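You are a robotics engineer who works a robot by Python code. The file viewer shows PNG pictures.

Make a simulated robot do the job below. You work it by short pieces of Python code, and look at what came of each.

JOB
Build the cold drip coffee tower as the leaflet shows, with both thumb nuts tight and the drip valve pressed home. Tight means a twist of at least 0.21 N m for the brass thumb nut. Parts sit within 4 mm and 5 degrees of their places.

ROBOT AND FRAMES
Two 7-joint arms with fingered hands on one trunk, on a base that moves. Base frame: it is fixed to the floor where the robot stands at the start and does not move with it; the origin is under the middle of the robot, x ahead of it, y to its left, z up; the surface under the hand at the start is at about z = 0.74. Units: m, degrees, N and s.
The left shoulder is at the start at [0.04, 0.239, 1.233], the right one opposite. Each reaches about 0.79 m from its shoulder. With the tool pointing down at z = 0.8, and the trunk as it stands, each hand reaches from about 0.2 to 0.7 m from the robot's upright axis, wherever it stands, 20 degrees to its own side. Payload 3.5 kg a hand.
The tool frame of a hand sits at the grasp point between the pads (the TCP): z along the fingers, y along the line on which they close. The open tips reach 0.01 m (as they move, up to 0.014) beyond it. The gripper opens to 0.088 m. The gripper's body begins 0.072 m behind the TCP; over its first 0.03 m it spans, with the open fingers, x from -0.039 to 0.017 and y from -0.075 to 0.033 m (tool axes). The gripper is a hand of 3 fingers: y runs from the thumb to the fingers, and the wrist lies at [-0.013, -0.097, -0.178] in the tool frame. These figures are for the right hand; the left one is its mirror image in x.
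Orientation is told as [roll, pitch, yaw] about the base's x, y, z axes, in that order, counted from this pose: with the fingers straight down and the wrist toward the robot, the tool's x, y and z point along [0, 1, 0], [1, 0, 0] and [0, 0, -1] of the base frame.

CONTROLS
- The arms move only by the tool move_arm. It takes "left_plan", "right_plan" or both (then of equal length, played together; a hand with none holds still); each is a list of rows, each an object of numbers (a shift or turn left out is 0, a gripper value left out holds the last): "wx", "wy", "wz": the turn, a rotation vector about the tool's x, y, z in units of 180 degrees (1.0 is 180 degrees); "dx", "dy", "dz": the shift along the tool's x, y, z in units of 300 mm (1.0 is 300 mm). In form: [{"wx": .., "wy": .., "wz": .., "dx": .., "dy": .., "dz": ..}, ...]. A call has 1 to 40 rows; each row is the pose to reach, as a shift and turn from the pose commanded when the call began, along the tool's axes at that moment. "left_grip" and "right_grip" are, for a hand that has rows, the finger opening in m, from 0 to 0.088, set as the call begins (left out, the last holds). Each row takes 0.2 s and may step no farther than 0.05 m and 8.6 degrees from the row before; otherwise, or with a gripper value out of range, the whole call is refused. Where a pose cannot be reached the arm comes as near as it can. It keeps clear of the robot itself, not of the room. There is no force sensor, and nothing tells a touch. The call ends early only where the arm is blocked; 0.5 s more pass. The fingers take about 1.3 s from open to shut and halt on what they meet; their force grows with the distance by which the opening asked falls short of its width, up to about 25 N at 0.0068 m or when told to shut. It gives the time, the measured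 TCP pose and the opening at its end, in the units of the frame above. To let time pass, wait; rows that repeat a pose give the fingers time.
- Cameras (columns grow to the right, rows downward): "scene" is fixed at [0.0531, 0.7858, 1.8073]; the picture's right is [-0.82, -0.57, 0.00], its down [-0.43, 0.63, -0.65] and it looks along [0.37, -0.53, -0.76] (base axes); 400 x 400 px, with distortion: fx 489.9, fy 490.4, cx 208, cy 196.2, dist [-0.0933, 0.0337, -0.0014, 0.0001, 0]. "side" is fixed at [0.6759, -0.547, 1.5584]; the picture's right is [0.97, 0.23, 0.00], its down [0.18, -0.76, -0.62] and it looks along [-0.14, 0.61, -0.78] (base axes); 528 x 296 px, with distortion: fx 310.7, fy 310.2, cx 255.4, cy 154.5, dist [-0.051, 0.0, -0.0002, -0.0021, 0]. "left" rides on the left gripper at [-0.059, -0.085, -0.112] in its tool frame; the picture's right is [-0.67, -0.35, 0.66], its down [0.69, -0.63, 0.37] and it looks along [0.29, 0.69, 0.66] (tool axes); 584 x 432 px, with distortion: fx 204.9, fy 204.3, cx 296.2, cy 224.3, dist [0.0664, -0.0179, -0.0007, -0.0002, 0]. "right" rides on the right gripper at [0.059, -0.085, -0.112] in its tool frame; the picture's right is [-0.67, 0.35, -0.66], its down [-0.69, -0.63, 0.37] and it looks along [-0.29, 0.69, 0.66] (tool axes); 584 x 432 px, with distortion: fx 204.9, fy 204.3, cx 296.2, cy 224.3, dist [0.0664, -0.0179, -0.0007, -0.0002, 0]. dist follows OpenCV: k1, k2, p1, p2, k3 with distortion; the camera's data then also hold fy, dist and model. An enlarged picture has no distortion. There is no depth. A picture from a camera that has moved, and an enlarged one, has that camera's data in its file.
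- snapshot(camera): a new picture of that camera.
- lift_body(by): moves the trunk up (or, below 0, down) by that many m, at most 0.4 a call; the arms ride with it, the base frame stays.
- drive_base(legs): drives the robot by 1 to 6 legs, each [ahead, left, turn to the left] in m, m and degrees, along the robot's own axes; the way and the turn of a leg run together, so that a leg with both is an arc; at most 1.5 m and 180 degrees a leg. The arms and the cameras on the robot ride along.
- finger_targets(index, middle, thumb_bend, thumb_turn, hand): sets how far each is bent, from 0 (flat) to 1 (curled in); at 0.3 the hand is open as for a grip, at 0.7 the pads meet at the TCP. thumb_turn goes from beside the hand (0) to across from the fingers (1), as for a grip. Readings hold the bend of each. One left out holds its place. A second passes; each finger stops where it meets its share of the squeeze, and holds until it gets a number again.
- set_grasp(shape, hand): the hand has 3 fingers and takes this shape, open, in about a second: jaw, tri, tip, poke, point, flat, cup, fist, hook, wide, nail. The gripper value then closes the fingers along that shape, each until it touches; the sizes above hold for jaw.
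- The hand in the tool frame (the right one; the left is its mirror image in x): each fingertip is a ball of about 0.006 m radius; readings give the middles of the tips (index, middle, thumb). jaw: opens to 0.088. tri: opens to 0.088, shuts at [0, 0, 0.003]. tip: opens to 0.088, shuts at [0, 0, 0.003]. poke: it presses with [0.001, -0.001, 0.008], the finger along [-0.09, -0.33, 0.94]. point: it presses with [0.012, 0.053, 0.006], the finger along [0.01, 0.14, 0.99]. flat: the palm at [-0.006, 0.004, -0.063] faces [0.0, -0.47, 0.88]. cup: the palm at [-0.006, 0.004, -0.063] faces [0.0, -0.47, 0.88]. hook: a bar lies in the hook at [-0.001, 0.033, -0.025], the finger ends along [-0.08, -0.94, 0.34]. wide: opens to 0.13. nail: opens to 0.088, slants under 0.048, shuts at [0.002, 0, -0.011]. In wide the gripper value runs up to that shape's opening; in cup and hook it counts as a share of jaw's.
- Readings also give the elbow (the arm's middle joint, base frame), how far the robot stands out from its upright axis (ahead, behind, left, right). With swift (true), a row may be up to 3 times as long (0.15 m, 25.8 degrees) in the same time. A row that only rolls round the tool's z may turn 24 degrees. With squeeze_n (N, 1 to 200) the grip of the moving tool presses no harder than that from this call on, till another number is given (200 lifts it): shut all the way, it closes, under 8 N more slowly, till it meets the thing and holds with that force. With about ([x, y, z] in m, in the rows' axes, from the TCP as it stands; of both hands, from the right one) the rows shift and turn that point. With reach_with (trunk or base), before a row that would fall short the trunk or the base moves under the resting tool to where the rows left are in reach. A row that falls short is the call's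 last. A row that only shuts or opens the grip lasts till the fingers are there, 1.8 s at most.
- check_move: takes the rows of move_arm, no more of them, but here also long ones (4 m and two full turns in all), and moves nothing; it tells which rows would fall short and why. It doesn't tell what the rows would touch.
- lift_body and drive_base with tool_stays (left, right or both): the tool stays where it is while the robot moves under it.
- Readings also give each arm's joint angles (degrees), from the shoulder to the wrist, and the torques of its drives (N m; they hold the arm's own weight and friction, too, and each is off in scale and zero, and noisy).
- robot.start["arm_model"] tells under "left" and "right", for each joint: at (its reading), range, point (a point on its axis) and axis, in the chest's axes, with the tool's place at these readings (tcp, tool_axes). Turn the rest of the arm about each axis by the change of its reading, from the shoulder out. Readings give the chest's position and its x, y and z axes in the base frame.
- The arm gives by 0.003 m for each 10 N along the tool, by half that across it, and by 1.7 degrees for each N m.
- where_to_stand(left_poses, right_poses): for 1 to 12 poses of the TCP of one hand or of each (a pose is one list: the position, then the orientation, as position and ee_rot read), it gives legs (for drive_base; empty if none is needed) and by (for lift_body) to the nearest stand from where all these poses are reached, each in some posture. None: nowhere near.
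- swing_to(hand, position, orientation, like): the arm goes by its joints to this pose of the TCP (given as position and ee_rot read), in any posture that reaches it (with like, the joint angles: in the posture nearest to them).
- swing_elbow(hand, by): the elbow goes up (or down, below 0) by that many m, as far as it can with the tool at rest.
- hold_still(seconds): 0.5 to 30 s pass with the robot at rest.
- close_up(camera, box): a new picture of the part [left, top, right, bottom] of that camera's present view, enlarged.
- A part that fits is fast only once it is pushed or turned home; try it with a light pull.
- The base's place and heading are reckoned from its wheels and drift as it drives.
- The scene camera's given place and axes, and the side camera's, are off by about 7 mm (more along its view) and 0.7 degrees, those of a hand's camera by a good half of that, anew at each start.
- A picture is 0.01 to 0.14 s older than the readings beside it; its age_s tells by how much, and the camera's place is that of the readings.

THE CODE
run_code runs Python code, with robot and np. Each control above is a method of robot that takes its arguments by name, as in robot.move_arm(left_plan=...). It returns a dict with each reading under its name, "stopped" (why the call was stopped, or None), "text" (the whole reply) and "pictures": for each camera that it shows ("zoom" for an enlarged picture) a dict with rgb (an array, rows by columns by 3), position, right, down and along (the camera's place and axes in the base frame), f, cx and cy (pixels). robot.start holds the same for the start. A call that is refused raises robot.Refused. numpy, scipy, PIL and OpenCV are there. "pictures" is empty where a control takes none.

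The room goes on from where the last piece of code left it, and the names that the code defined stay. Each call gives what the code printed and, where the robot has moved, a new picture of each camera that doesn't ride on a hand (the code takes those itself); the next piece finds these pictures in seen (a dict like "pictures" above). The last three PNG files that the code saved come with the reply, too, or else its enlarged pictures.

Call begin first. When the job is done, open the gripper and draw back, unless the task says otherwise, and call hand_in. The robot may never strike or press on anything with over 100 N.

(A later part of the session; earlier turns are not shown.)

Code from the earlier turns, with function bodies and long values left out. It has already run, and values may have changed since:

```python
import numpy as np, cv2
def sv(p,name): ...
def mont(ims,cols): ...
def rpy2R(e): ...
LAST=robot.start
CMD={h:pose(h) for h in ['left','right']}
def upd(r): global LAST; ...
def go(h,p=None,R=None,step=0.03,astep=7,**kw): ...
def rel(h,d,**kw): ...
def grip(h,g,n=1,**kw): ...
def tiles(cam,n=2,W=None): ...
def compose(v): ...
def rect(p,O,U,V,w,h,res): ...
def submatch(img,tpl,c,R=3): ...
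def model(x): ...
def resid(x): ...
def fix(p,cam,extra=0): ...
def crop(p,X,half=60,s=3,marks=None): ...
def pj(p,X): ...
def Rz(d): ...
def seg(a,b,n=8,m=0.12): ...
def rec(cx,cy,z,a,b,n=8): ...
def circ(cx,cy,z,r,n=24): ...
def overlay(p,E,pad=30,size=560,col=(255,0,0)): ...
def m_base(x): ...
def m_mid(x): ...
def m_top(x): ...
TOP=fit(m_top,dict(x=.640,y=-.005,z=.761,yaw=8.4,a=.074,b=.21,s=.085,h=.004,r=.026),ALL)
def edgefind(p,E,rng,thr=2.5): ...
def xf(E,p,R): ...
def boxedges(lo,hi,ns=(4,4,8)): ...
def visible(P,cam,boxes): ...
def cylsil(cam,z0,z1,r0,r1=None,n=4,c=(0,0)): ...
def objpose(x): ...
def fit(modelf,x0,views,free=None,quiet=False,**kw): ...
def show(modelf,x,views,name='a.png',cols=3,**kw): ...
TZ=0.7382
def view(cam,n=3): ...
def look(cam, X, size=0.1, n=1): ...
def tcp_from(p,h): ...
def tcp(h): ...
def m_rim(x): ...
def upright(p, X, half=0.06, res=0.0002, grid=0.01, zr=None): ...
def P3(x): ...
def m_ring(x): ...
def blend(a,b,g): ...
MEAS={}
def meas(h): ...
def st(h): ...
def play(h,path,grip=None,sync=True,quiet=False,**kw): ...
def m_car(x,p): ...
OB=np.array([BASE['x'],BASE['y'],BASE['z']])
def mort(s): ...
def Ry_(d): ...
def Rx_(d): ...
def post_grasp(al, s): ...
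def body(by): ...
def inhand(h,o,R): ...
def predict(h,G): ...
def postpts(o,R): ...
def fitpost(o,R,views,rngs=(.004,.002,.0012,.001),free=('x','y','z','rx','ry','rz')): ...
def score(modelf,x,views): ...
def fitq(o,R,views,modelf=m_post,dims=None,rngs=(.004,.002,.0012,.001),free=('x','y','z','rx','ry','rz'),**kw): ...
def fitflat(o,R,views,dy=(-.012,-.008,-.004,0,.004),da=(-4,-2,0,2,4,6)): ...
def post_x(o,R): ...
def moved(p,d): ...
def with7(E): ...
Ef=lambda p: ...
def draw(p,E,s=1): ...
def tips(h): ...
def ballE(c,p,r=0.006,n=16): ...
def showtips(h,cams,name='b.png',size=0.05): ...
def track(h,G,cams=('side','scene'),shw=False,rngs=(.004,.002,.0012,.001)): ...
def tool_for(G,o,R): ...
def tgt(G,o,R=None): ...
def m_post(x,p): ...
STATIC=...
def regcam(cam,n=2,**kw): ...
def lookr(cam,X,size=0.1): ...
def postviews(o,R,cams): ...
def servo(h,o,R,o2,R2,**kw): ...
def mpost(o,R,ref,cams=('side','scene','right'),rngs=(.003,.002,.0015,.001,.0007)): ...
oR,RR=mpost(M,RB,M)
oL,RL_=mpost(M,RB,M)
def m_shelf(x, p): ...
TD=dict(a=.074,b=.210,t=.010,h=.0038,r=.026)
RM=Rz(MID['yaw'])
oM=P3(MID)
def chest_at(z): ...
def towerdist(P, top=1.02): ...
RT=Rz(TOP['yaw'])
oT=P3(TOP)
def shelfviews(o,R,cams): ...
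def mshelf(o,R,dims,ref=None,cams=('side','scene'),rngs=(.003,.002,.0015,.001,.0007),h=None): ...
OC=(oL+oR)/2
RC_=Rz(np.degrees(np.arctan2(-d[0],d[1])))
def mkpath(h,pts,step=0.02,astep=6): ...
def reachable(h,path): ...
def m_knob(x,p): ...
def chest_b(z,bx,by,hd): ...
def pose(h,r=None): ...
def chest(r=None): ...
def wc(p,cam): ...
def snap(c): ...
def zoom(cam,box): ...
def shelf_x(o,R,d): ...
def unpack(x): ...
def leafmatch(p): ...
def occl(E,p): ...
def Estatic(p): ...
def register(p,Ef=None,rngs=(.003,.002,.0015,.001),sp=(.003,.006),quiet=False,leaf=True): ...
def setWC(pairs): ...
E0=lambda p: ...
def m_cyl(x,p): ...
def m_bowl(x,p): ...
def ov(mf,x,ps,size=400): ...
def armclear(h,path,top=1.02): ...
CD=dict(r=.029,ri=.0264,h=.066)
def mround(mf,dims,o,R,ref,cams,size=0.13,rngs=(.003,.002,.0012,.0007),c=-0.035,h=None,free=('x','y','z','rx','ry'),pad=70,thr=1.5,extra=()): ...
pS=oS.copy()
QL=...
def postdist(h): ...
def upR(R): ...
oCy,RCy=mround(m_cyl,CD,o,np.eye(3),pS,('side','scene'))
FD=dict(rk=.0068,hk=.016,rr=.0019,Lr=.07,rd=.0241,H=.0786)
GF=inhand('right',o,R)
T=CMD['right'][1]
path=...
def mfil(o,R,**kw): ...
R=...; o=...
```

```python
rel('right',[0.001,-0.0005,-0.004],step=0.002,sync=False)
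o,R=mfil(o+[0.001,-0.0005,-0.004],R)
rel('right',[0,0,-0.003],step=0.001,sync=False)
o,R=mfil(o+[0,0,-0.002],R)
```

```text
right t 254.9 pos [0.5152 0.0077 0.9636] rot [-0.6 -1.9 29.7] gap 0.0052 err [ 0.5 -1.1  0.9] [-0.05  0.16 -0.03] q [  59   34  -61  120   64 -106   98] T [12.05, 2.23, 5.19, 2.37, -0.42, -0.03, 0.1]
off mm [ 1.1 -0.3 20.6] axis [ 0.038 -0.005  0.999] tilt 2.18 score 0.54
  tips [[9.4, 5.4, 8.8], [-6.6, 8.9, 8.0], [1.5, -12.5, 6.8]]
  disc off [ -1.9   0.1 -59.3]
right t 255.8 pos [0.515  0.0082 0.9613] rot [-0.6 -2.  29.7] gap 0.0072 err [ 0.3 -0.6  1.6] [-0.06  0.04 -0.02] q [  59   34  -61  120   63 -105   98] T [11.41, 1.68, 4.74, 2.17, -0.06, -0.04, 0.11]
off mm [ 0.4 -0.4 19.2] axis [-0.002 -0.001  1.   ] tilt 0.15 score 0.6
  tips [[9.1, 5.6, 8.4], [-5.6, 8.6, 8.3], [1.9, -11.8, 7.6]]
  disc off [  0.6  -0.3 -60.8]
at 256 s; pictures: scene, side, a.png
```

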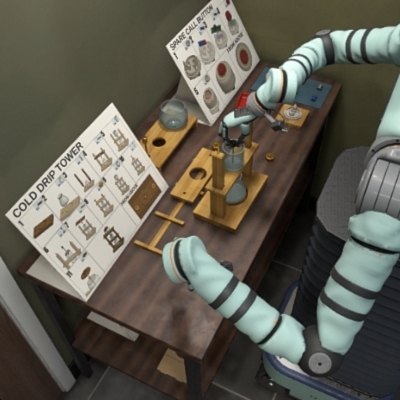

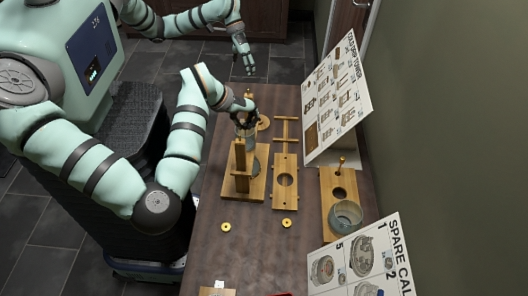

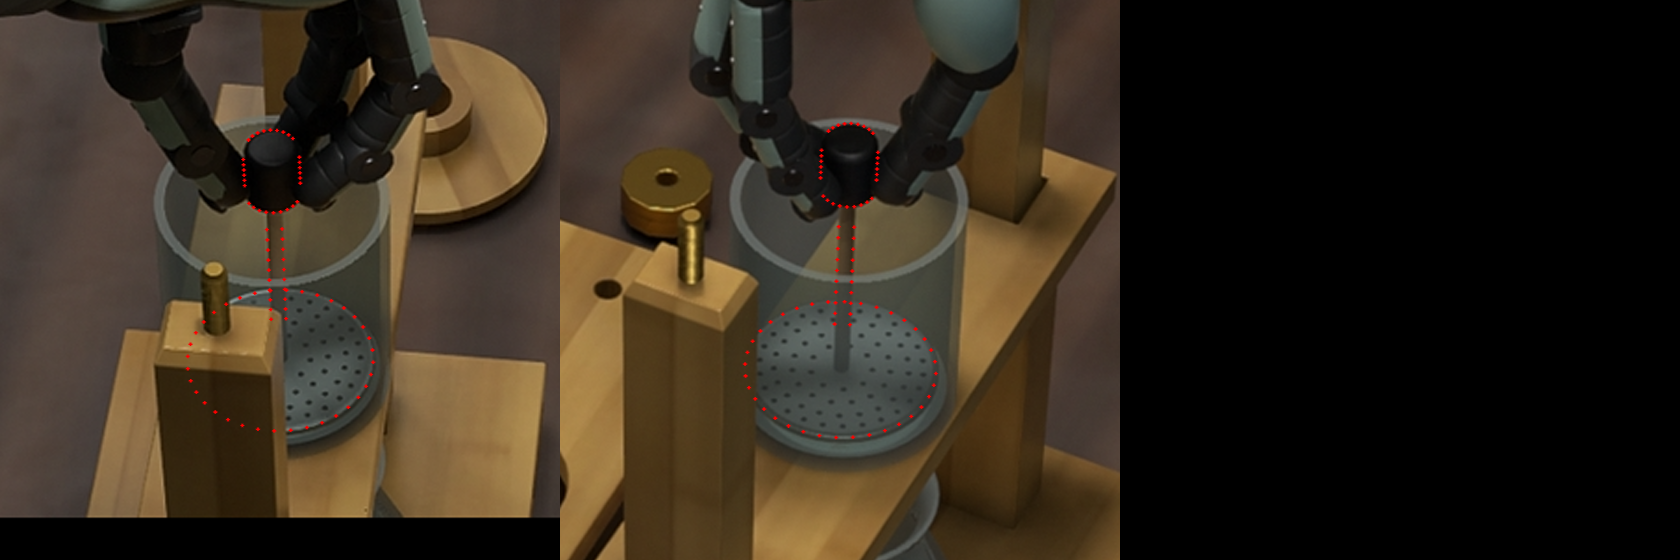

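```python
rel('right',[0,0,0.001],sync=False,quiet=True)
grip('right',0.028)
CMD['right']=blend(CMD['right'],MEAS['right'],0.8)
rel('right',[0,0,0.03],step=0.006,quiet=True)
rel('right',[0,0,0.08],step=0.02)
oFi,RFi=mfil(o,R)
oCy,RCy=mround(m_cyl,CD,oCy,np.eye(3),pS,('side','scene'))
path=mkpath('right',[([0.60,-0.22,1.07],[0,0,50]),([0.64,-0.2,0.92],[0,0,80])])
if reachable('right',path):
    play('right',path); upd(robot.set_grasp(shape='jaw',hand='right'))
    o,R=mshelf(oT,RT,TD,oT)
```

```text
right t 257.4 pos [0.5154 0.0083 0.96  ] rot [-0.7 -1.9 29.7] gap 0.0264 err [ 0.7 -0.5 -0.7] [-0.14  0.1  -0.07] q [  58   34  -61  120   63 -105   98] T [11.78, 2.25, 5.03, 2.18, -0.34, 0.01, 0.09]
right t 260.0 pos [0.5148 0.008  1.0731] rot [-0.7 -1.9 29.7] gap 0.0265 err [ 0.3 -1.5  2.9] [ 0.   -0.12 -0.06] q [  73   36  -53  123   87 -118  106] T [12.46, 2.77, 5.27, 0.61, -0.38, 0.02, 0.06]
off mm [ 0.2 -0.5 19.2] axis [-0.002 -0.004  1.   ] tilt 0.25 score 0.74
  tips [[7.7, 22.8, -102.4], [-6.3, 22.6, -102.7], [-0.0, -17.6, -103.2]]
  disc off [  0.4  -0.1 -60.8]
off mm [-0.3  0.1 66.5] axis [0.001 0.001 1.   ] tilt 0.09 score 0.86
right t 264.7 pos [ 0.6415 -0.2006  0.9168] rot [ 0.1  0.2 79.8] gap 0.0265 err [ 1.5 -0.6 -3.2] [-0.22  0.18 -0.17] q [ 39  44 -22  83 108 -93 -22] T [11.77, 7.05, 4.96, 3.41, 0.15, 0.33, 0.14]
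shelf off mm [ 0.  -0.  -0.1] deg [-0.06  0.39  1.7 ] score 0.57
at 266 s; pictures: scene, side, a.png
```

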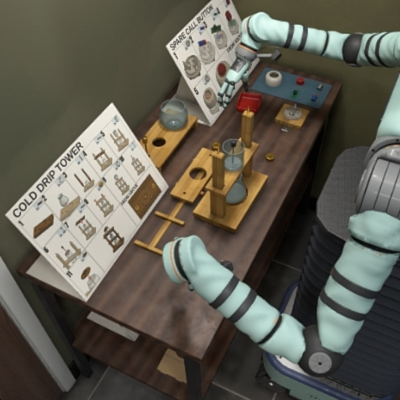

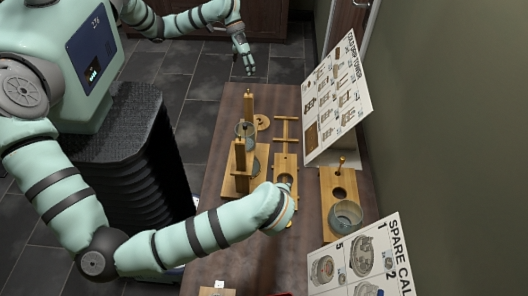

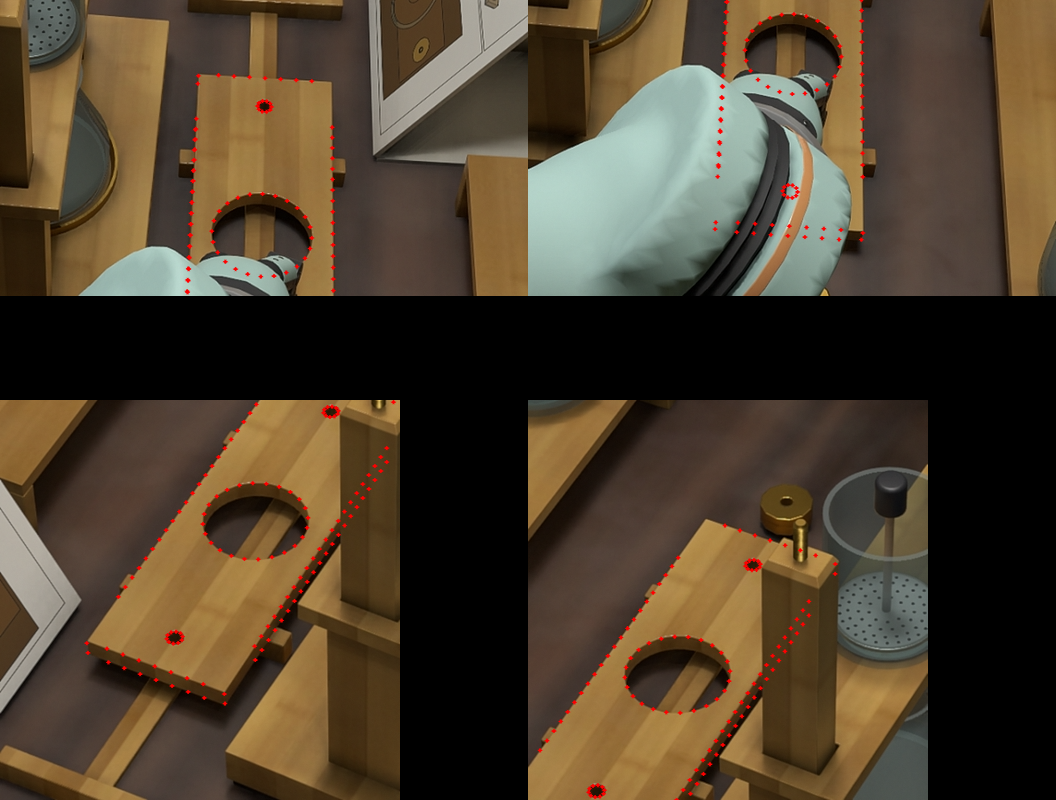

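```python
print(LAST['right_finger_gap'],LAST['right_fingertips'],LAST['right_bend'])
def m_stick(x,p):
    o,R=objpose(x); cam=R.T@(p['position']-o); B=[((-x['w']/2,-0.04,0),(x['w']/2,0.04,x['h']))]
    E=boxedges(*B[0],(0,14,0)); return xf(np.c_[E,visible(E[:,:3],cam,B)],o,R)
L=[look('side',oM,0.12),look('scene',oM,0.12),QL]
for h0 in (0.004,0.008,0.014):
    x=fit(m_stick,dict(x=oM[0],y=oM[1],z=TZ,R0=RM,w=.012,h=h0),L,free=['x','w','h'],rngs=(.002,.001)); 
    if h0==0.004: show(m_stick,x,L,pad=60)
gT=oT+RT@[0,-0.0652,-0.003]; RpT=rpy2R([0,0,TOP['yaw']+90]); gT=gT+0.001*RpT[:,0]
path=mkpath('right',[(gT+[0,-0.02,0.12],RpT),(gT+[0,0,0.04],RpT),(gT,RpT)]); armclear('right',path); print(reachable('right',path))
```

```text
0.0816 [[0.0053, 0.0492, 0.0018], [-0.0096, 0.0479, 0.0019], [0.0003, -0.0505, 0.001]] [0.31, 0.31, 0.34, 0.98]
{'x': 0.6093, 'w': 0.0128, 'h': 0.0058}
  n,res [(31, 1.21), (28, 0.12), (28, 0.79)]
{'x': 0.6095, 'w': 0.0156, 'h': 0.0028}
  n,res [(42, 0.08), (28, 0.02), (28, 0.31)]
{'x': 0.6093, 'w': 0.0132, 'h': 0.0232}
  n,res [(28, 0.54), (14, 0.11), (15, 1.14)]
model: least arm-axis distance to tower 0.102, worst ik 0.0001, elbow y -0.41..-0.24 [ 56.  12. -27.  25.  98. -80. -69.]
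True
at 266 s; pictures: scene, side, a.png
```

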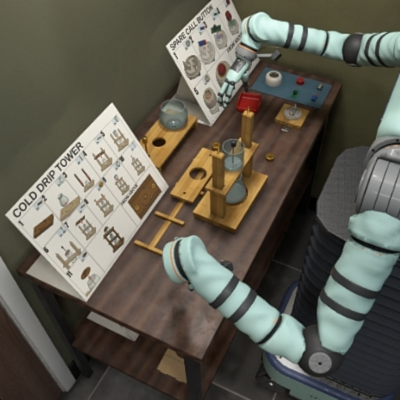

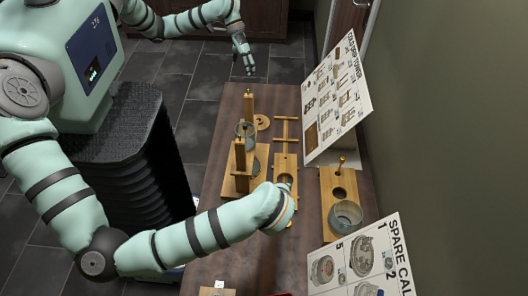

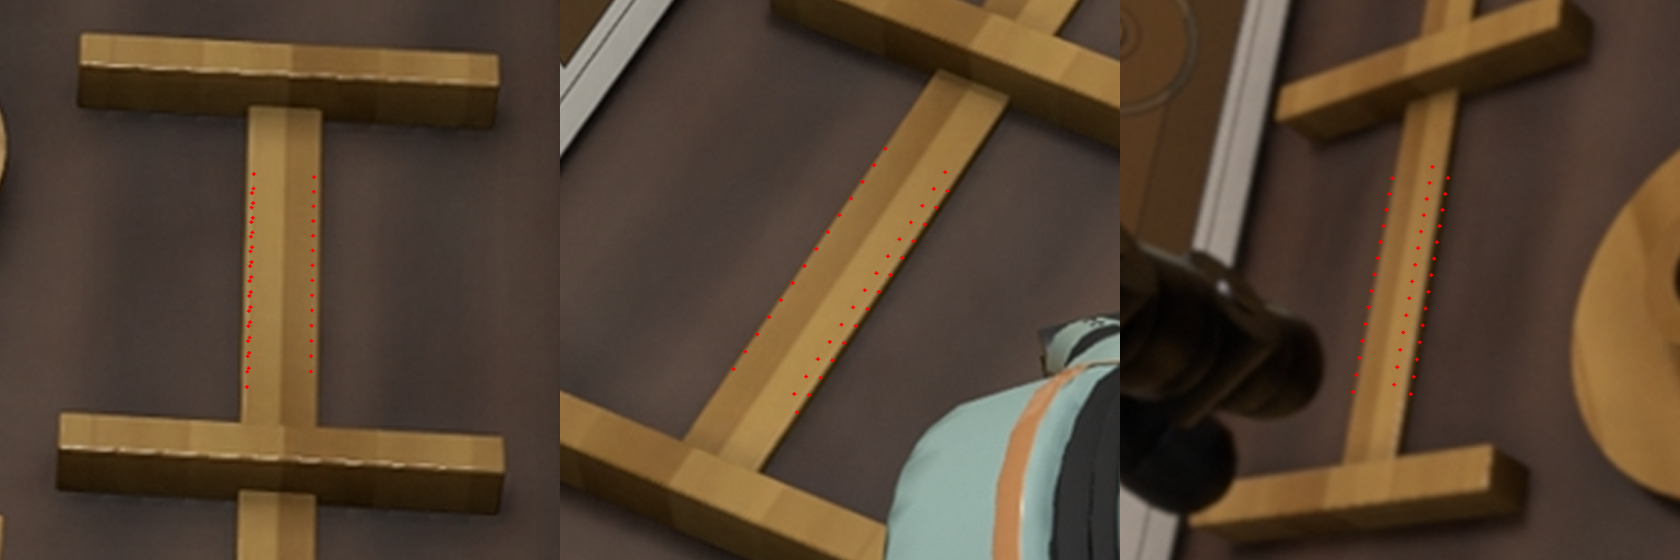

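```python
body(-0.04)
path=mkpath('right',[(gT+[0,-0.02,0.12],RpT),(gT+[0,0,0.04],RpT)])
play('right',path)
r=upd(robot.finger_targets(index=0.27,middle=0.27,thumb_bend=0.27,hand='right')); print(r['right_fingertips'],r['right_bend'])
go('right',gT+[0,0,0.016],RpT,step=0.008)
print(((tips('right')-oT)@RT*1000).round(1))
showtips('right',['right','scene','left'],size=0.05)
```

```text
None [0.0998, -0.0417, 1.1762] [0.9835, 0.1433, -0.1108] [-0.251, 0.203] [0.0918, -0.0418, 8.5]
left t 267.0 pos [0.4204 0.3438 0.9008] rot [ -0.    0.  -41.7] gap 0.0834 err [-1.1 -0.3  1.8] [ 0.05  0.02 -0.05] q [   3   44   15  120  106 -105    1] T [5.86, 7.03, 4.93, 2.61, 0.09, 0.49, -0.01]
right t 267.0 pos [ 0.6396 -0.2018  0.9178] rot [ 0.1  0.2 79.7] gap 0.0871 err [-1.6 -1.3  0.4] [-0.01 -0.06 -0.16] q [ 42  48 -21  90 112 -96 -15] T [11.94, 6.46, 4.84, 2.87, 0.11, 0.33, 0.05]
right t 269.5 pos [ 0.6488 -0.0684  0.7983] rot [ 0.2 -0.1 98.5] gap 0.0871 err [-1.9  1.7 -0.6] [0.03 0.22 0.29] q [ 51  24 -30  59 102 -90 -42] T [13.9, 4.2, 3.55, 4.12, 0.22, 0.3, 0.13]
[[0.005, 0.0448, 0.0042], [-0.0088, 0.054, 0.0021], [0.0002, -0.0519, -0.0004]] [0.33, 0.28, 0.34, 0.97]
right t 271.8 pos [ 0.6525 -0.0711  0.7761] rot [ 0.1 -0.1 98.5] gap 0.0826 err [ 1.8 -1.   1.3] [0.11 0.09 0.21] q [ 51  22 -30  54 101 -88 -48] T [14.14, 4.02, 3.06, 4.2, 0.24, 0.2, 0.12]
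[[  -4.6  -19.3   11.4]
 [   9.2  -12.4   12.3]
 [   1.  -117.2   12.7]]
at 272 s; pictures: scene, side, b.png
```

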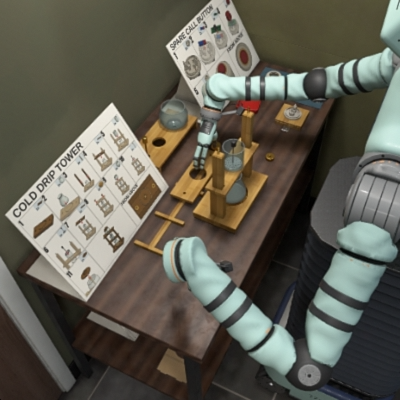

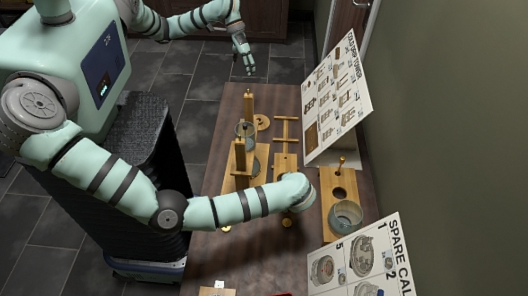

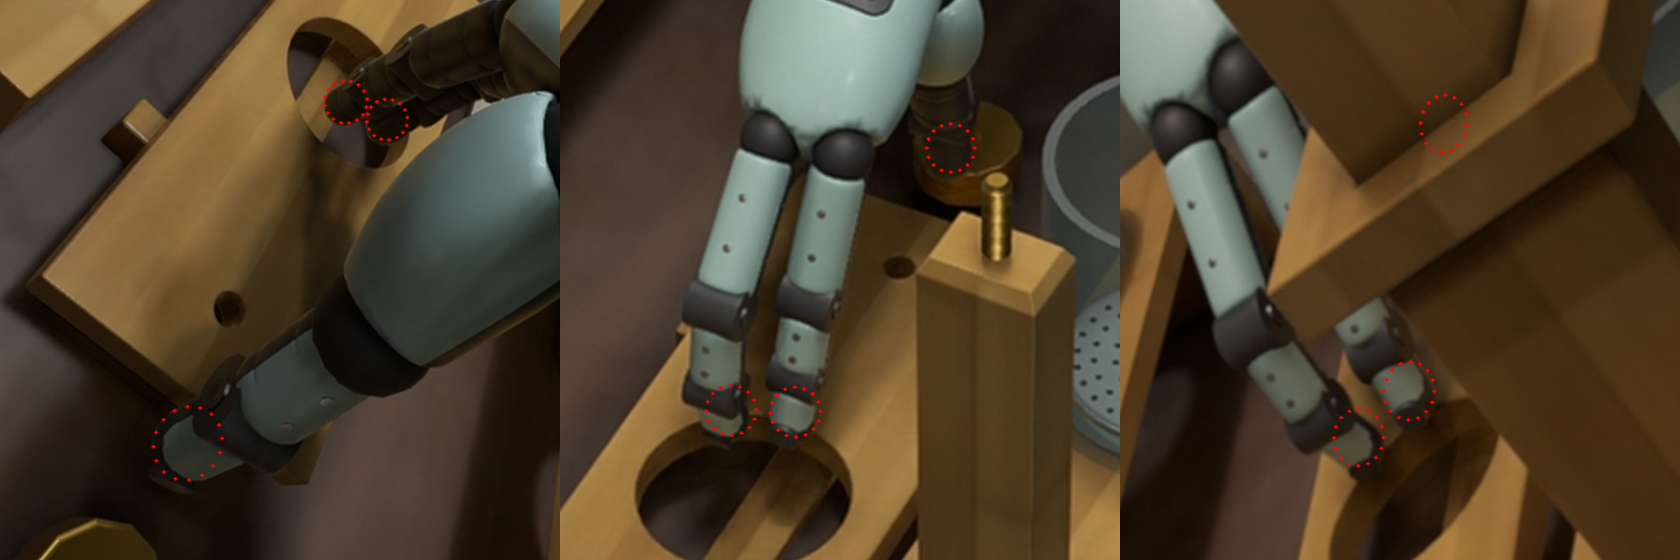

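```python
upd(robot.set_grasp(shape='jaw',hand='right')); grip('right',0.088,n=3)
print(((tips('right')-oT)@RT*1000).round(1),LAST['right_bend'])
upd(robot.hold_still(seconds=1.0)); meas('right')
print(((tips('right')-oT)@RT*1000).round(1),LAST['right_bend'])
```

```text
right t 273.3 pos [ 0.6525 -0.071   0.7762] rot [ 0.1 -0.1 98.5] gap 0.0857 err [ 0.3 -0.1  0.3] [0.01 0.   0.04] q [ 51  22 -30  54 101 -88 -48] T [14.74, 3.56, 3.09, 3.85, 0.34, 0.19, 0.08]
[[  -4.8  -17.1   12.3]
 [   9.5  -16.2   10.4]
 [   0.3 -116.6   13.1]] [0.31, 0.3, 0.29, 0.97]
[[  -4.8  -17.1   12.3]
 [   9.5  -16.2   10.4]
 [   0.3 -116.6   13.1]] [0.31, 0.3, 0.29, 0.97]
at 274 s; pictures: scene, side
```

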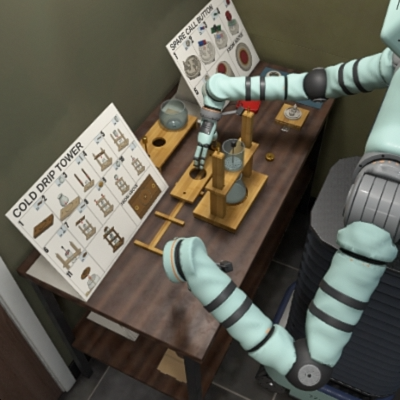

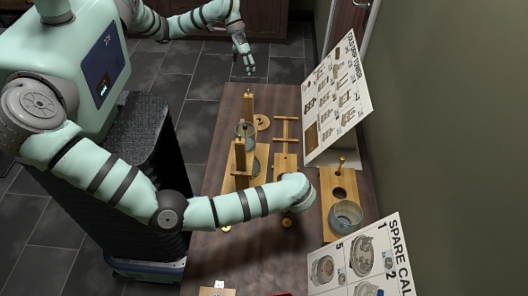

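```python
gT2=oT+RT@[-0.001,-0.0655,-0.0035]
go('right',gT2+[0,0,0.012],RpT,step=0.004)
go('right',gT2,RpT,step=0.003)
print(((tips('right')-oT)@RT*1000).round(1))
o,R=mshelf(oT,RT,TD,oT)
showtips('right',['right','scene','left'],size=0.05)
```

```text
right t 275.3 pos [ 0.6505 -0.0697  0.7698] rot [-0.3  0.1 98.1] gap 0.0857 err [-0.3  0.6 -0.6] [-0.04 -0.32 -0.12] q [ 51  21 -30  54 100 -87 -48] T [14.93, 3.25, 3.28, 3.77, 0.36, 0.13, 0.06]
right t 276.6 pos [ 0.6512 -0.0703  0.7587] rot [-0.3 -0.  98.1] gap 0.0857 err [0.3 0.1 0.4] [ 0.06 -0.27 -0.17] q [ 51  20 -30  51  99 -86 -51] T [13.98, 3.17, 2.63, 4.2, 0.17, 0.27, 0.12]
[[  -5.7  -16.1   -5.3]
 [   8.6  -15.4   -7.1]
 [  -1.2 -115.6   -4.3]]
shelf off mm [ 0.   0.  -0.2] deg [-0.01  0.32  1.67] score 0.49
at 277 s; pictures: scene, side, a.png, b.png
```

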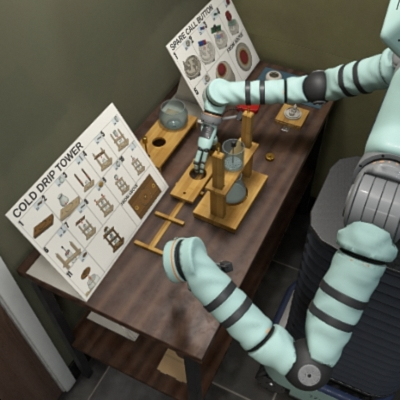

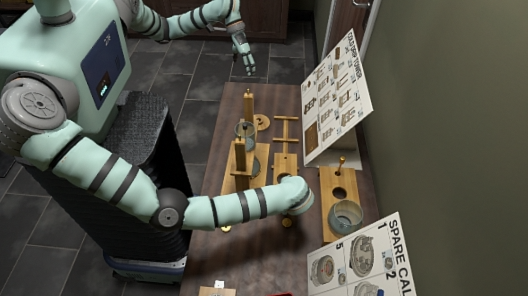

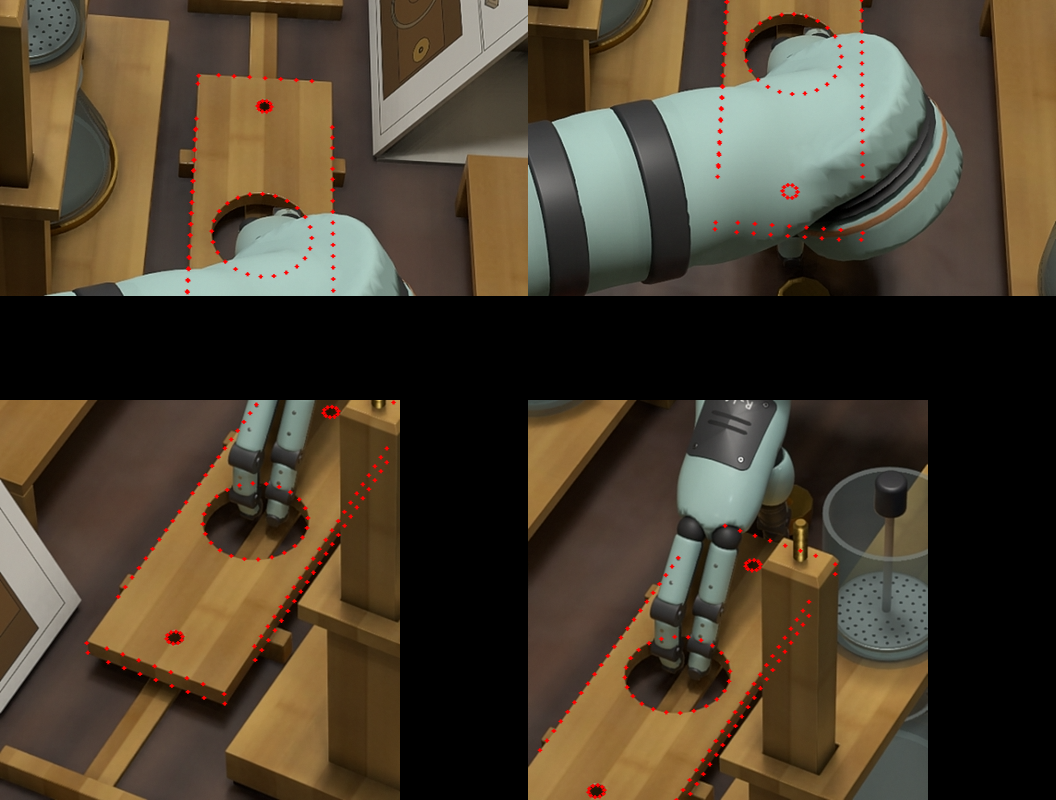

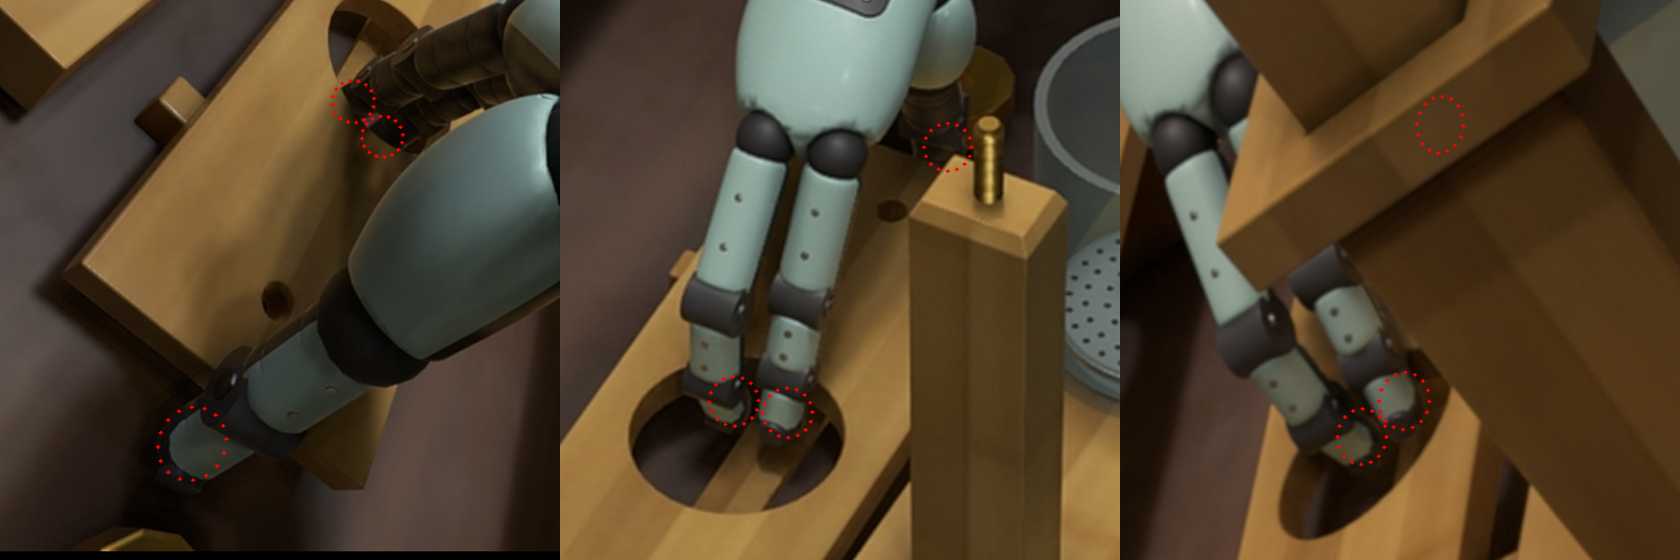

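```python
rel('right',[0,0,-0.0007],sync=False,quiet=True)
grip('right',0.0,squeeze_n=11)
GT=inhand('right',oT,RT)
rel('right',[0,0,0.010],step=0.003)
o,R=mshelf(*predict('right',GT),TD,oT,h='right',cams=('side','scene','left'),rngs=(.005,.003,.002,.0015,.001,.0007))
upd(robot.hold_still(seconds=2)); st('right')
o,R=mshelf(o,R,TD,oT,h='right',cams=('side','scene','left')); GT=inhand('right',o,R)
```

```text
right t 277.8 pos [ 0.6503 -0.0701  0.7589] rot [-0.2  0.  98.2] gap 0.075 err [-0.8  0.2  1. ] [-0.04  0.01  0.06] q [ 51  20 -30  51  99 -86 -51] T [14.33, 3.24, 3.0, 3.76, 0.37, 0.19, 0.07]
right t 278.9 pos [ 0.6521 -0.0688  0.7684] rot [ 0.1 -0.1 98.2] gap 0.0761 err [1.  1.5 0.4] [0.05 0.29 0.06] q [ 51  21 -30  53 100 -87 -49] T [15.2, 3.04, 3.16, 4.87, 0.31, 0.32, 0.11]
shelf off mm [0.9 0.5 8.5] deg [-0.2   0.75  1.59] score 0.46
  tips [[-5.4, -22.6, -4.8], [9.0, -19.9, -5.0], [-0.3, -109.3, -5.6]]
right t 280.9 pos [ 0.6521 -0.0686  0.7684] rot [ 0.1 -0.2 98.2] gap 0.0761 err [0.2 0.5 0.1] [0.05 0.14 0.01] q [ 51  21 -30  52 100 -87 -49] T [15.5, 3.46, 3.46, 4.2, 0.49, 0.26, 0.12]
shelf off mm [1.  0.5 7.6] deg [-0.3  -0.5   1.64] score 0.45
  tips [[-5.5, -22.4, -3.8], [8.9, -19.7, -4.4], [-0.5, -109.1, -5.0]]
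at 281 s; pictures: scene, side, a.png
```

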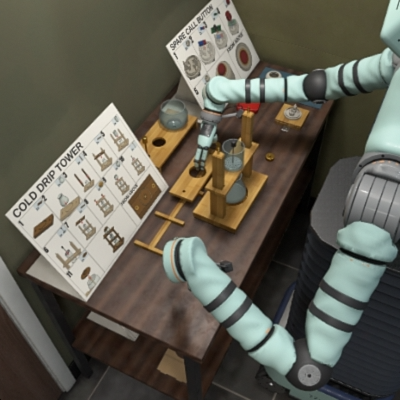

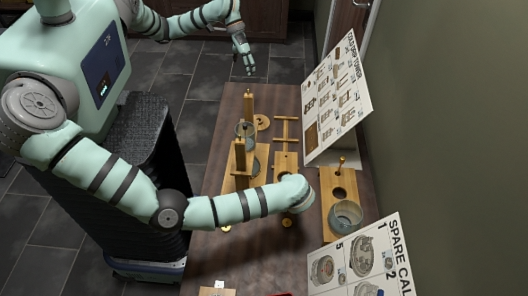

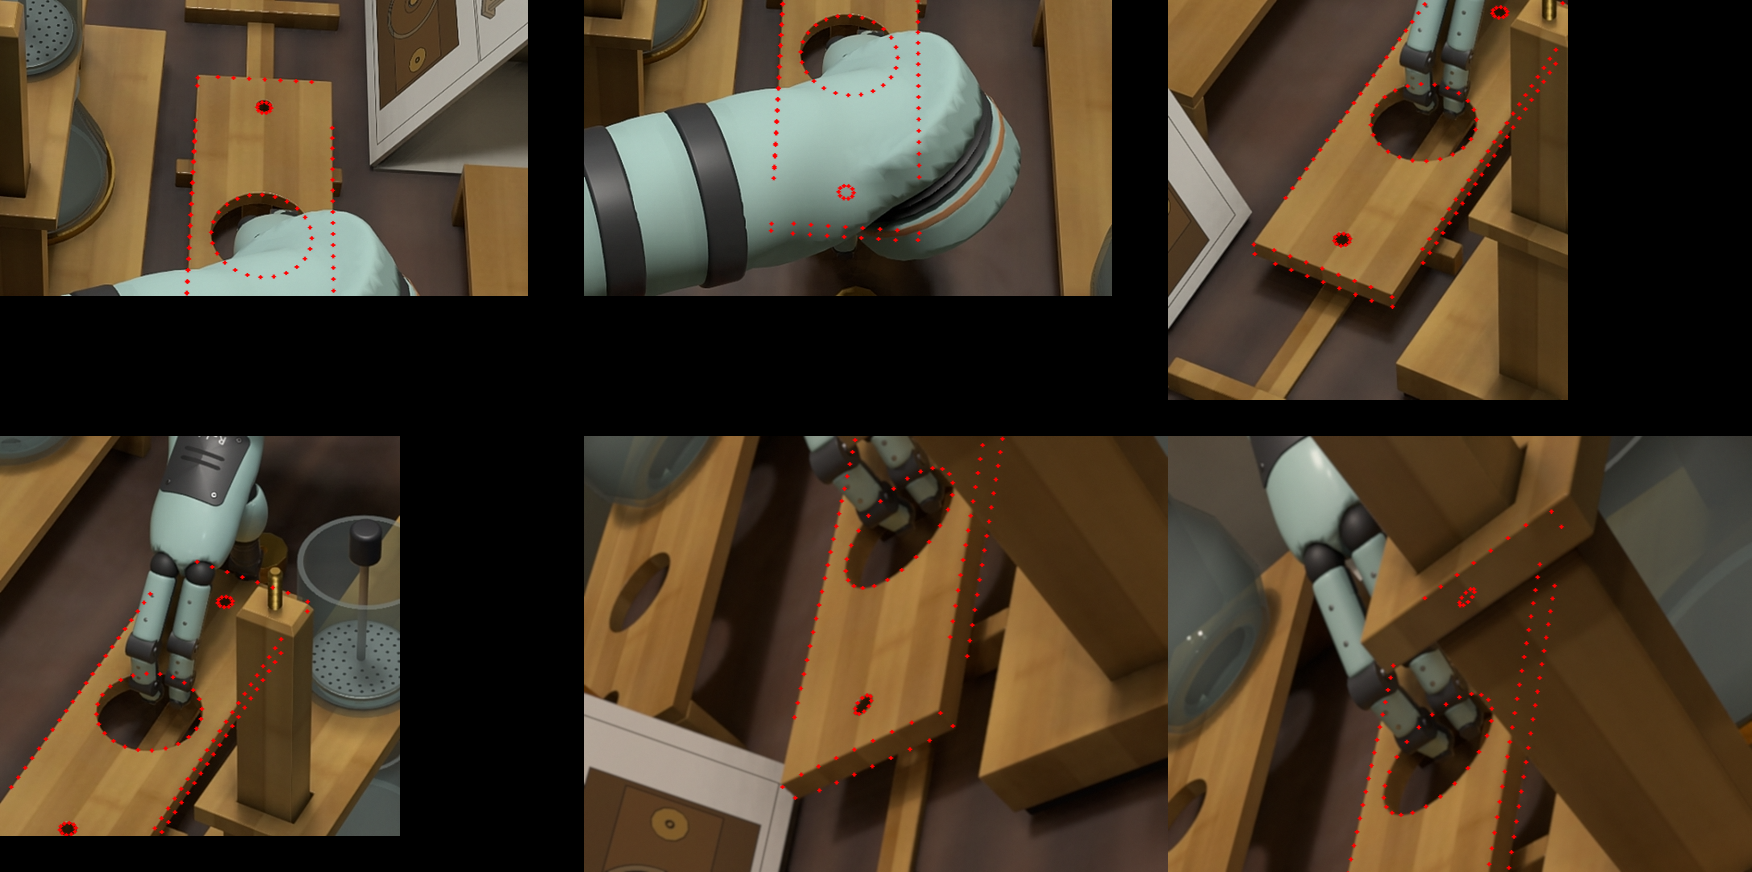

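```python
for k in range(2):
    upd(robot.hold_still(seconds=2.5)); st('right')
    o,R=mshelf(o,R,TD,oT,h='right',cams=('side','scene','left'))
```

```text
right t 283.4 pos [ 0.6521 -0.0686  0.7684] rot [ 0.1 -0.2 98.2] gap 0.0758 err [0.2 0.5 0.1] [0.05 0.14 0.01] q [ 51  21 -30  52 100 -87 -49] T [14.93, 3.79, 3.12, 4.28, 0.42, 0.29, 0.12]
shelf off mm [1.2 0.7 7.7] deg [-0.71  0.96  1.42] score 0.44
  tips [[-5.4, -23.7, -4.5], [8.4, -20.9, -4.8], [-0.3, -109.2, -4.9]]
right t 285.9 pos [ 0.6521 -0.0686  0.7684] rot [ 0.1 -0.2 98.2] gap 0.0758 err [0.2 0.5 0.1] [0.05 0.14 0.01] q [ 51  21 -30  52 100 -87 -49] T [15.11, 3.4, 3.19, 4.13, 0.44, 0.28, 0.1]
shelf off mm [1.2 0.7 7.7] deg [-0.73  0.99  1.45] score 0.45
  tips [[-5.4, -23.7, -4.6], [8.4, -20.9, -4.8], [-0.4, -109.2, -4.9]]
at 286 s; pictures: scene, side, a.png
```

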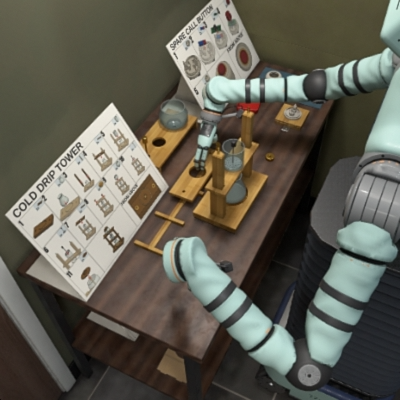

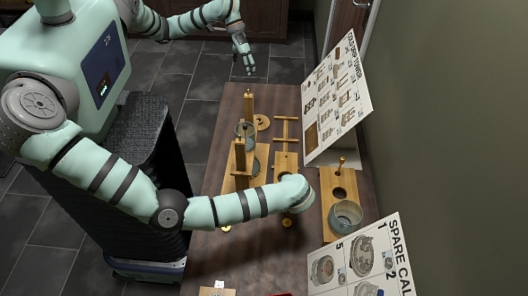

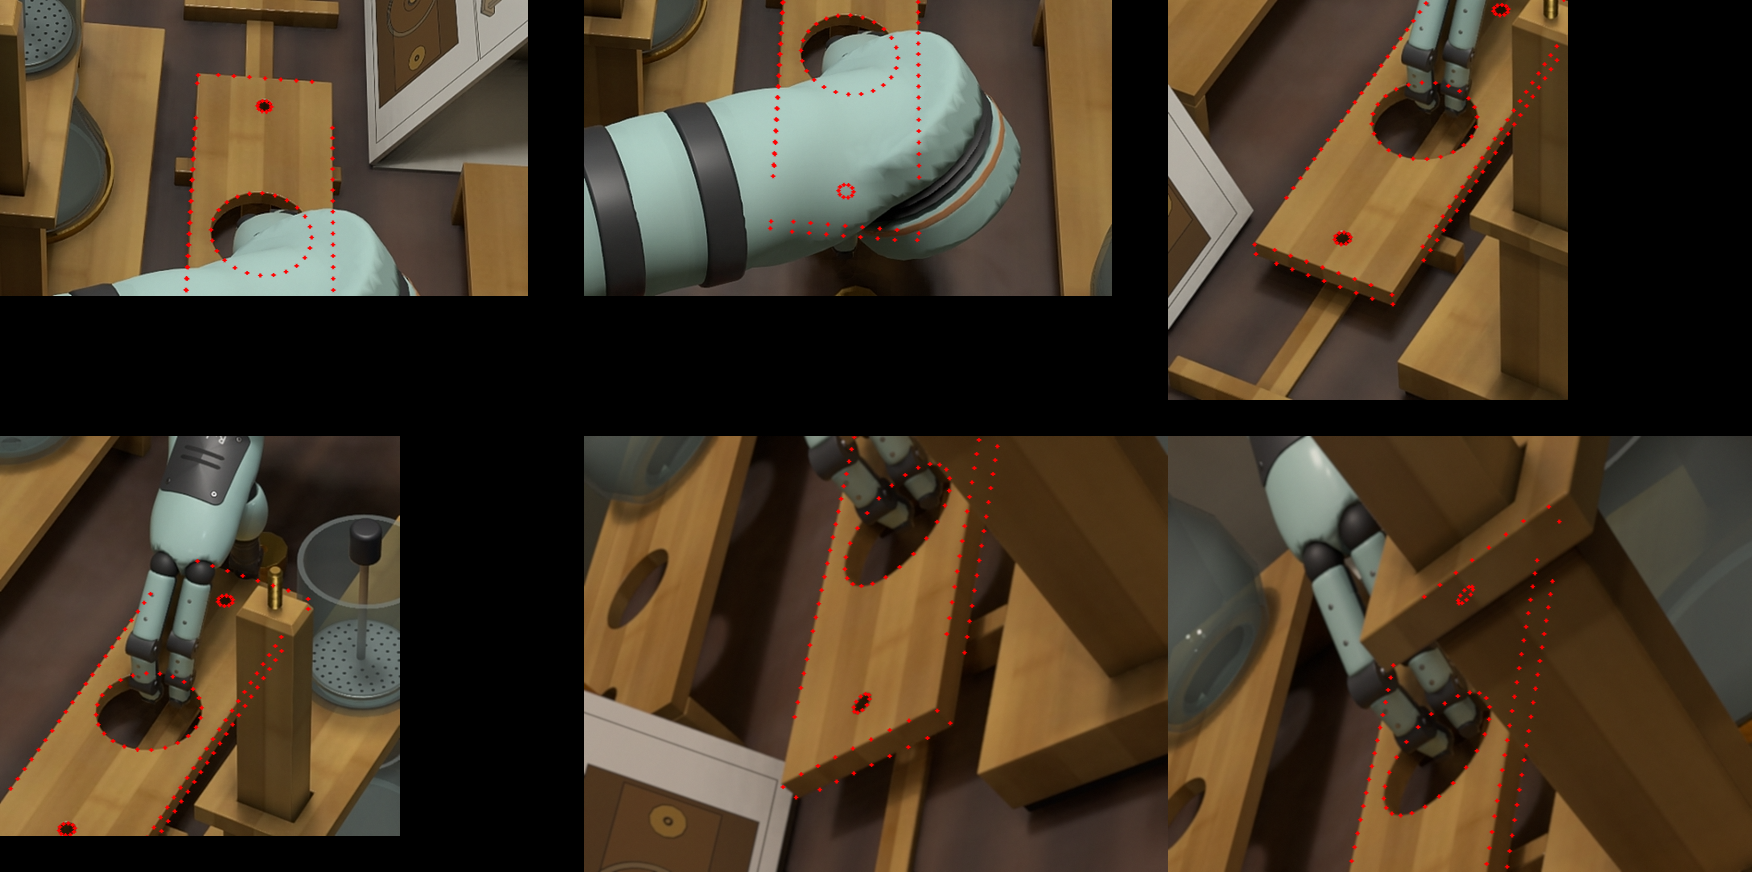

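```python
GT=inhand('right',o,R)
del STATIC['top']
pts=[(CMD['right'][0]+[0,0,0.06],None),(CMD['right'][0]+[0,0,0.28],None),tgt(GT,OC+[0,0,0.275],RC_)]
path=mkpath('right',pts,step=0.02)
armclear('right',path+[tgt(GT,OC+[0,0,0.238],RC_)])
ok=reachable('right',path+[tgt(GT,OC+[0,0,0.238],RC_)]); print(ok)
for p_,e in [([0.40,0.30,1.0],[0,-10,-45]),([0.42,0.28,0.99],[10,-10,-45])]:
    print(reachable('left',mkpath('left',[(p_,e)])))
if ok:
    play('right',path); print(LAST['right_elbow'],postdist('right'))
    go('left',[0.40,0.30,1.0],[0,-10,-45])
    QL=regcam('left',3)
    o,R=mshelf(*predict('right',GT),TD,OC,h='right',cams=('side','scene','left'),rngs=(.005,.003,.002,.0015,.001,.0007))
```

```text
model: least arm-axis distance to tower 0.116, worst ik 0.0000, elbow y -0.39..-0.30 [  55.   43.  -32.  112.  116. -100.    7.]
True
True
True
right t 290.6 pos [ 0.5216 -0.0583  1.0385] rot [-1.  -1.  96.9] gap 0.0758 err [-1.8 -1.5 -0.4] [ 0.19 -0.09 -0.04] q [  60   45  -31  113  121 -100   11] T [12.44, 4.13, 5.4, 1.48, 0.15, 0.37, 0.1]
[0.4487, -0.3912, 1.081] [np.float64(0.268), np.float64(0.165)]
left t 291.9 pos [0.399  0.2994 0.9992] rot [  0.   -9.8 -44.9] gap 0.0834 err [-1.  -0.6 -0.8] [0.14 0.11 0.13] q [   3   52   24  132  120 -102   11] T [4.72, 7.03, 4.7, 0.9, 0.26, 0.54, -0.04]
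reg world mm [1.3 2.  0. ] deg [0.06 0.12 0.04] n 281 74 med 0.33 0.05
shelf off mm [ -1.5  -0.5 274.6] deg [ 0.16 -1.31  0.69] score 0.39
  tips [[-7.0, -23.6, -4.2], [7.5, -21.5, -5.3], [-1.5, -110.8, -4.9]]
at 292 s; pictures: scene, side, a.png
```

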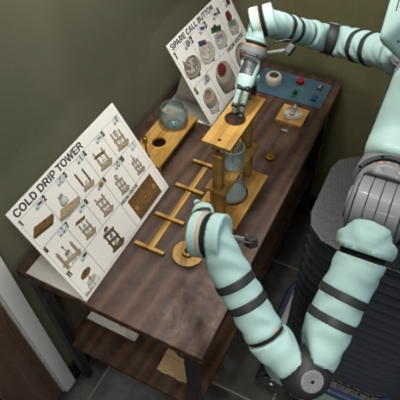

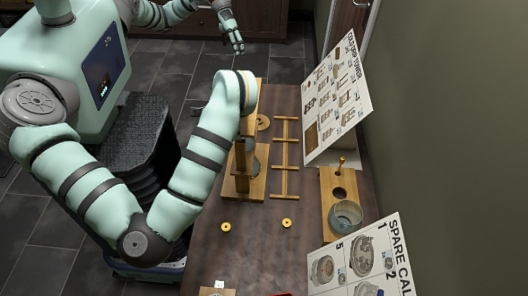

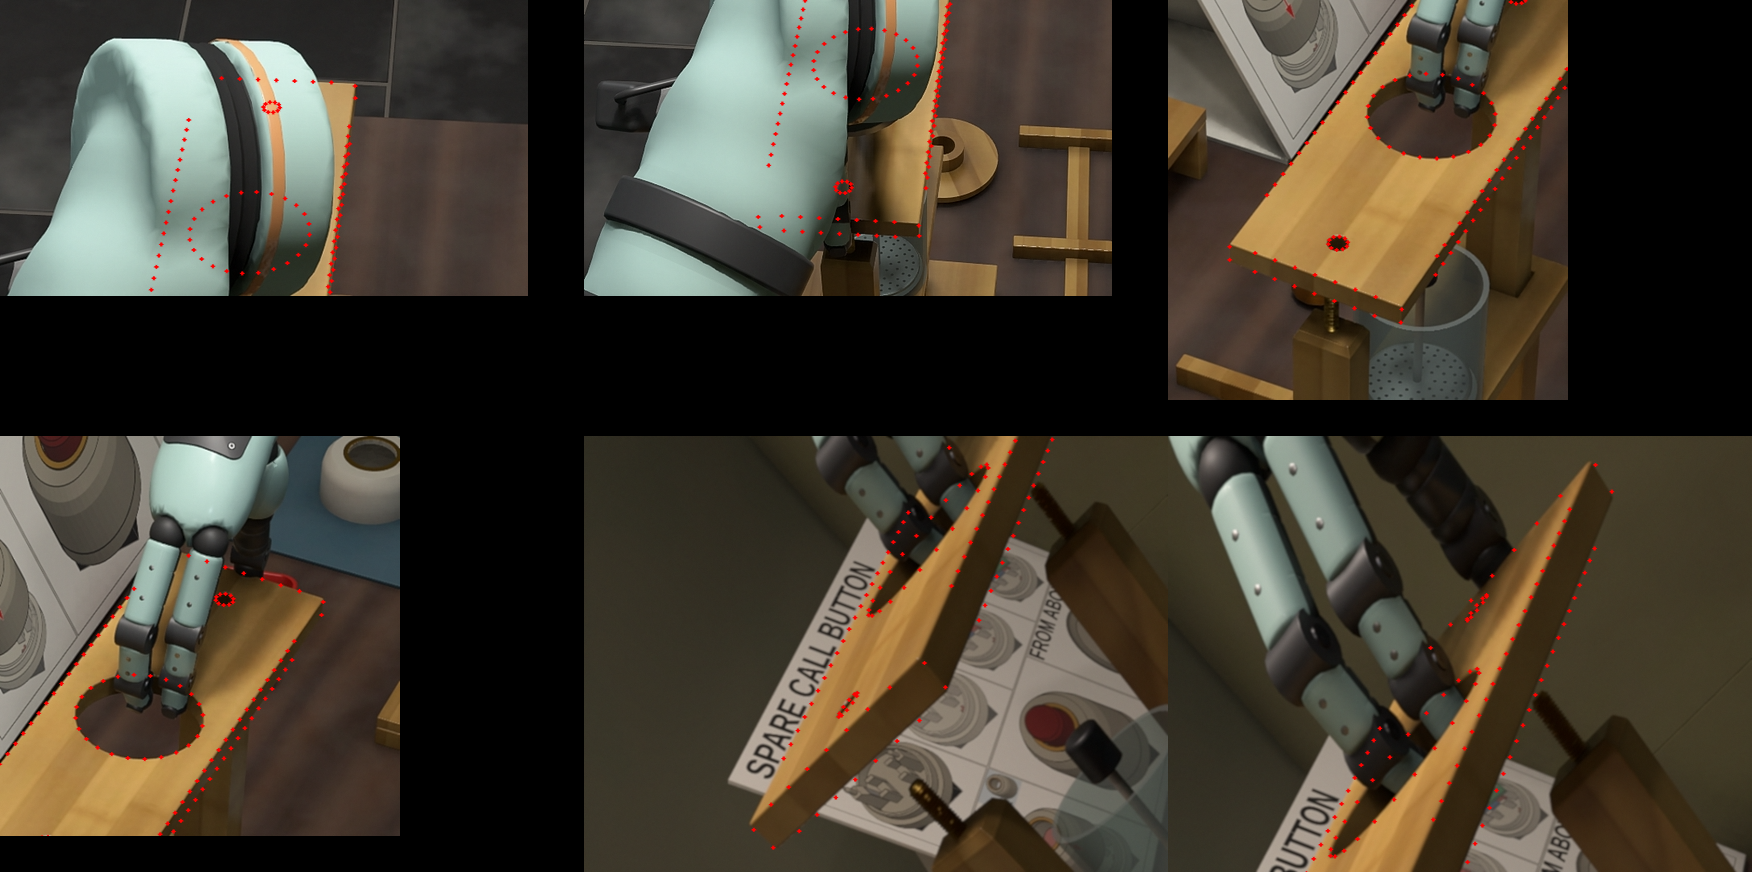

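```python
def m_ptop(x,p):
    o,R=objpose(x); cam=R.T@(p['position']-o)
    B=[((-.013,-.009,0.125),(.013,.009,0.222))]
    E=boxedges(*B[0],(0,0,10)); E=np.c_[E,visible(E[:,:3],cam,B)]
    S=with7(cylsil(cam,0.229,0.246,0.003,n=6))
    c2=circ(0,0,x['zs'],0.0024,24); v2=(c2[:,:2]@cam[:2])<-0.6*0.0024*np.linalg.norm(cam[:2])
    return xf(np.vstack([E,S,np.c_[c2,v2]]),o,R)
STUD=[];ims=[]
for o_,R_ in ((oL,RL_),(oR,RR)):
    L=[lookr(c,[o_+[0,0,0.17],o_+[0,0,0.25]],0.04) for c in ('side','scene','left')]
    x=fit(m_ptop,dict(x=o_[0],y=o_[1],z=OB[2],rx=0,ry=0,R0=R_,zs=0.248),L,free=['x','y','zs'],rngs=(.002,.001,.0007))
    STUD.append(np.array([x['x'],x['y'],OB[2]+x['zs']])); ims+=[draw(p,m_ptop(x,p)) for p in L]
print(STUD,STUD[0][:2]-oL[:2],STUD[1][:2]-oR[:2],np.linalg.norm((STUD[0]-STUD[1])[:2])); sv(mont(ims,3),'b.png')
```

```text
{'x': 0.5071, 'y': 0.0909, 'zs': 0.2483}
  n,res [(19, 0.08), (38, 0.12), (48, 0.24)]
{'x': 0.5263, 'y': -0.0779, 'zs': 0.248}
  n,res [(42, 0.13), (19, 0.18), (46, 0.21)]
[array([0.5071, 0.0909, 1.0142]), array([ 0.5263, -0.0779,  1.0139])] [ 0.0008 -0.0007] [ 0.0002 -0.001 ] 0.1698594922356322
at 292 s; pictures: b.png
```

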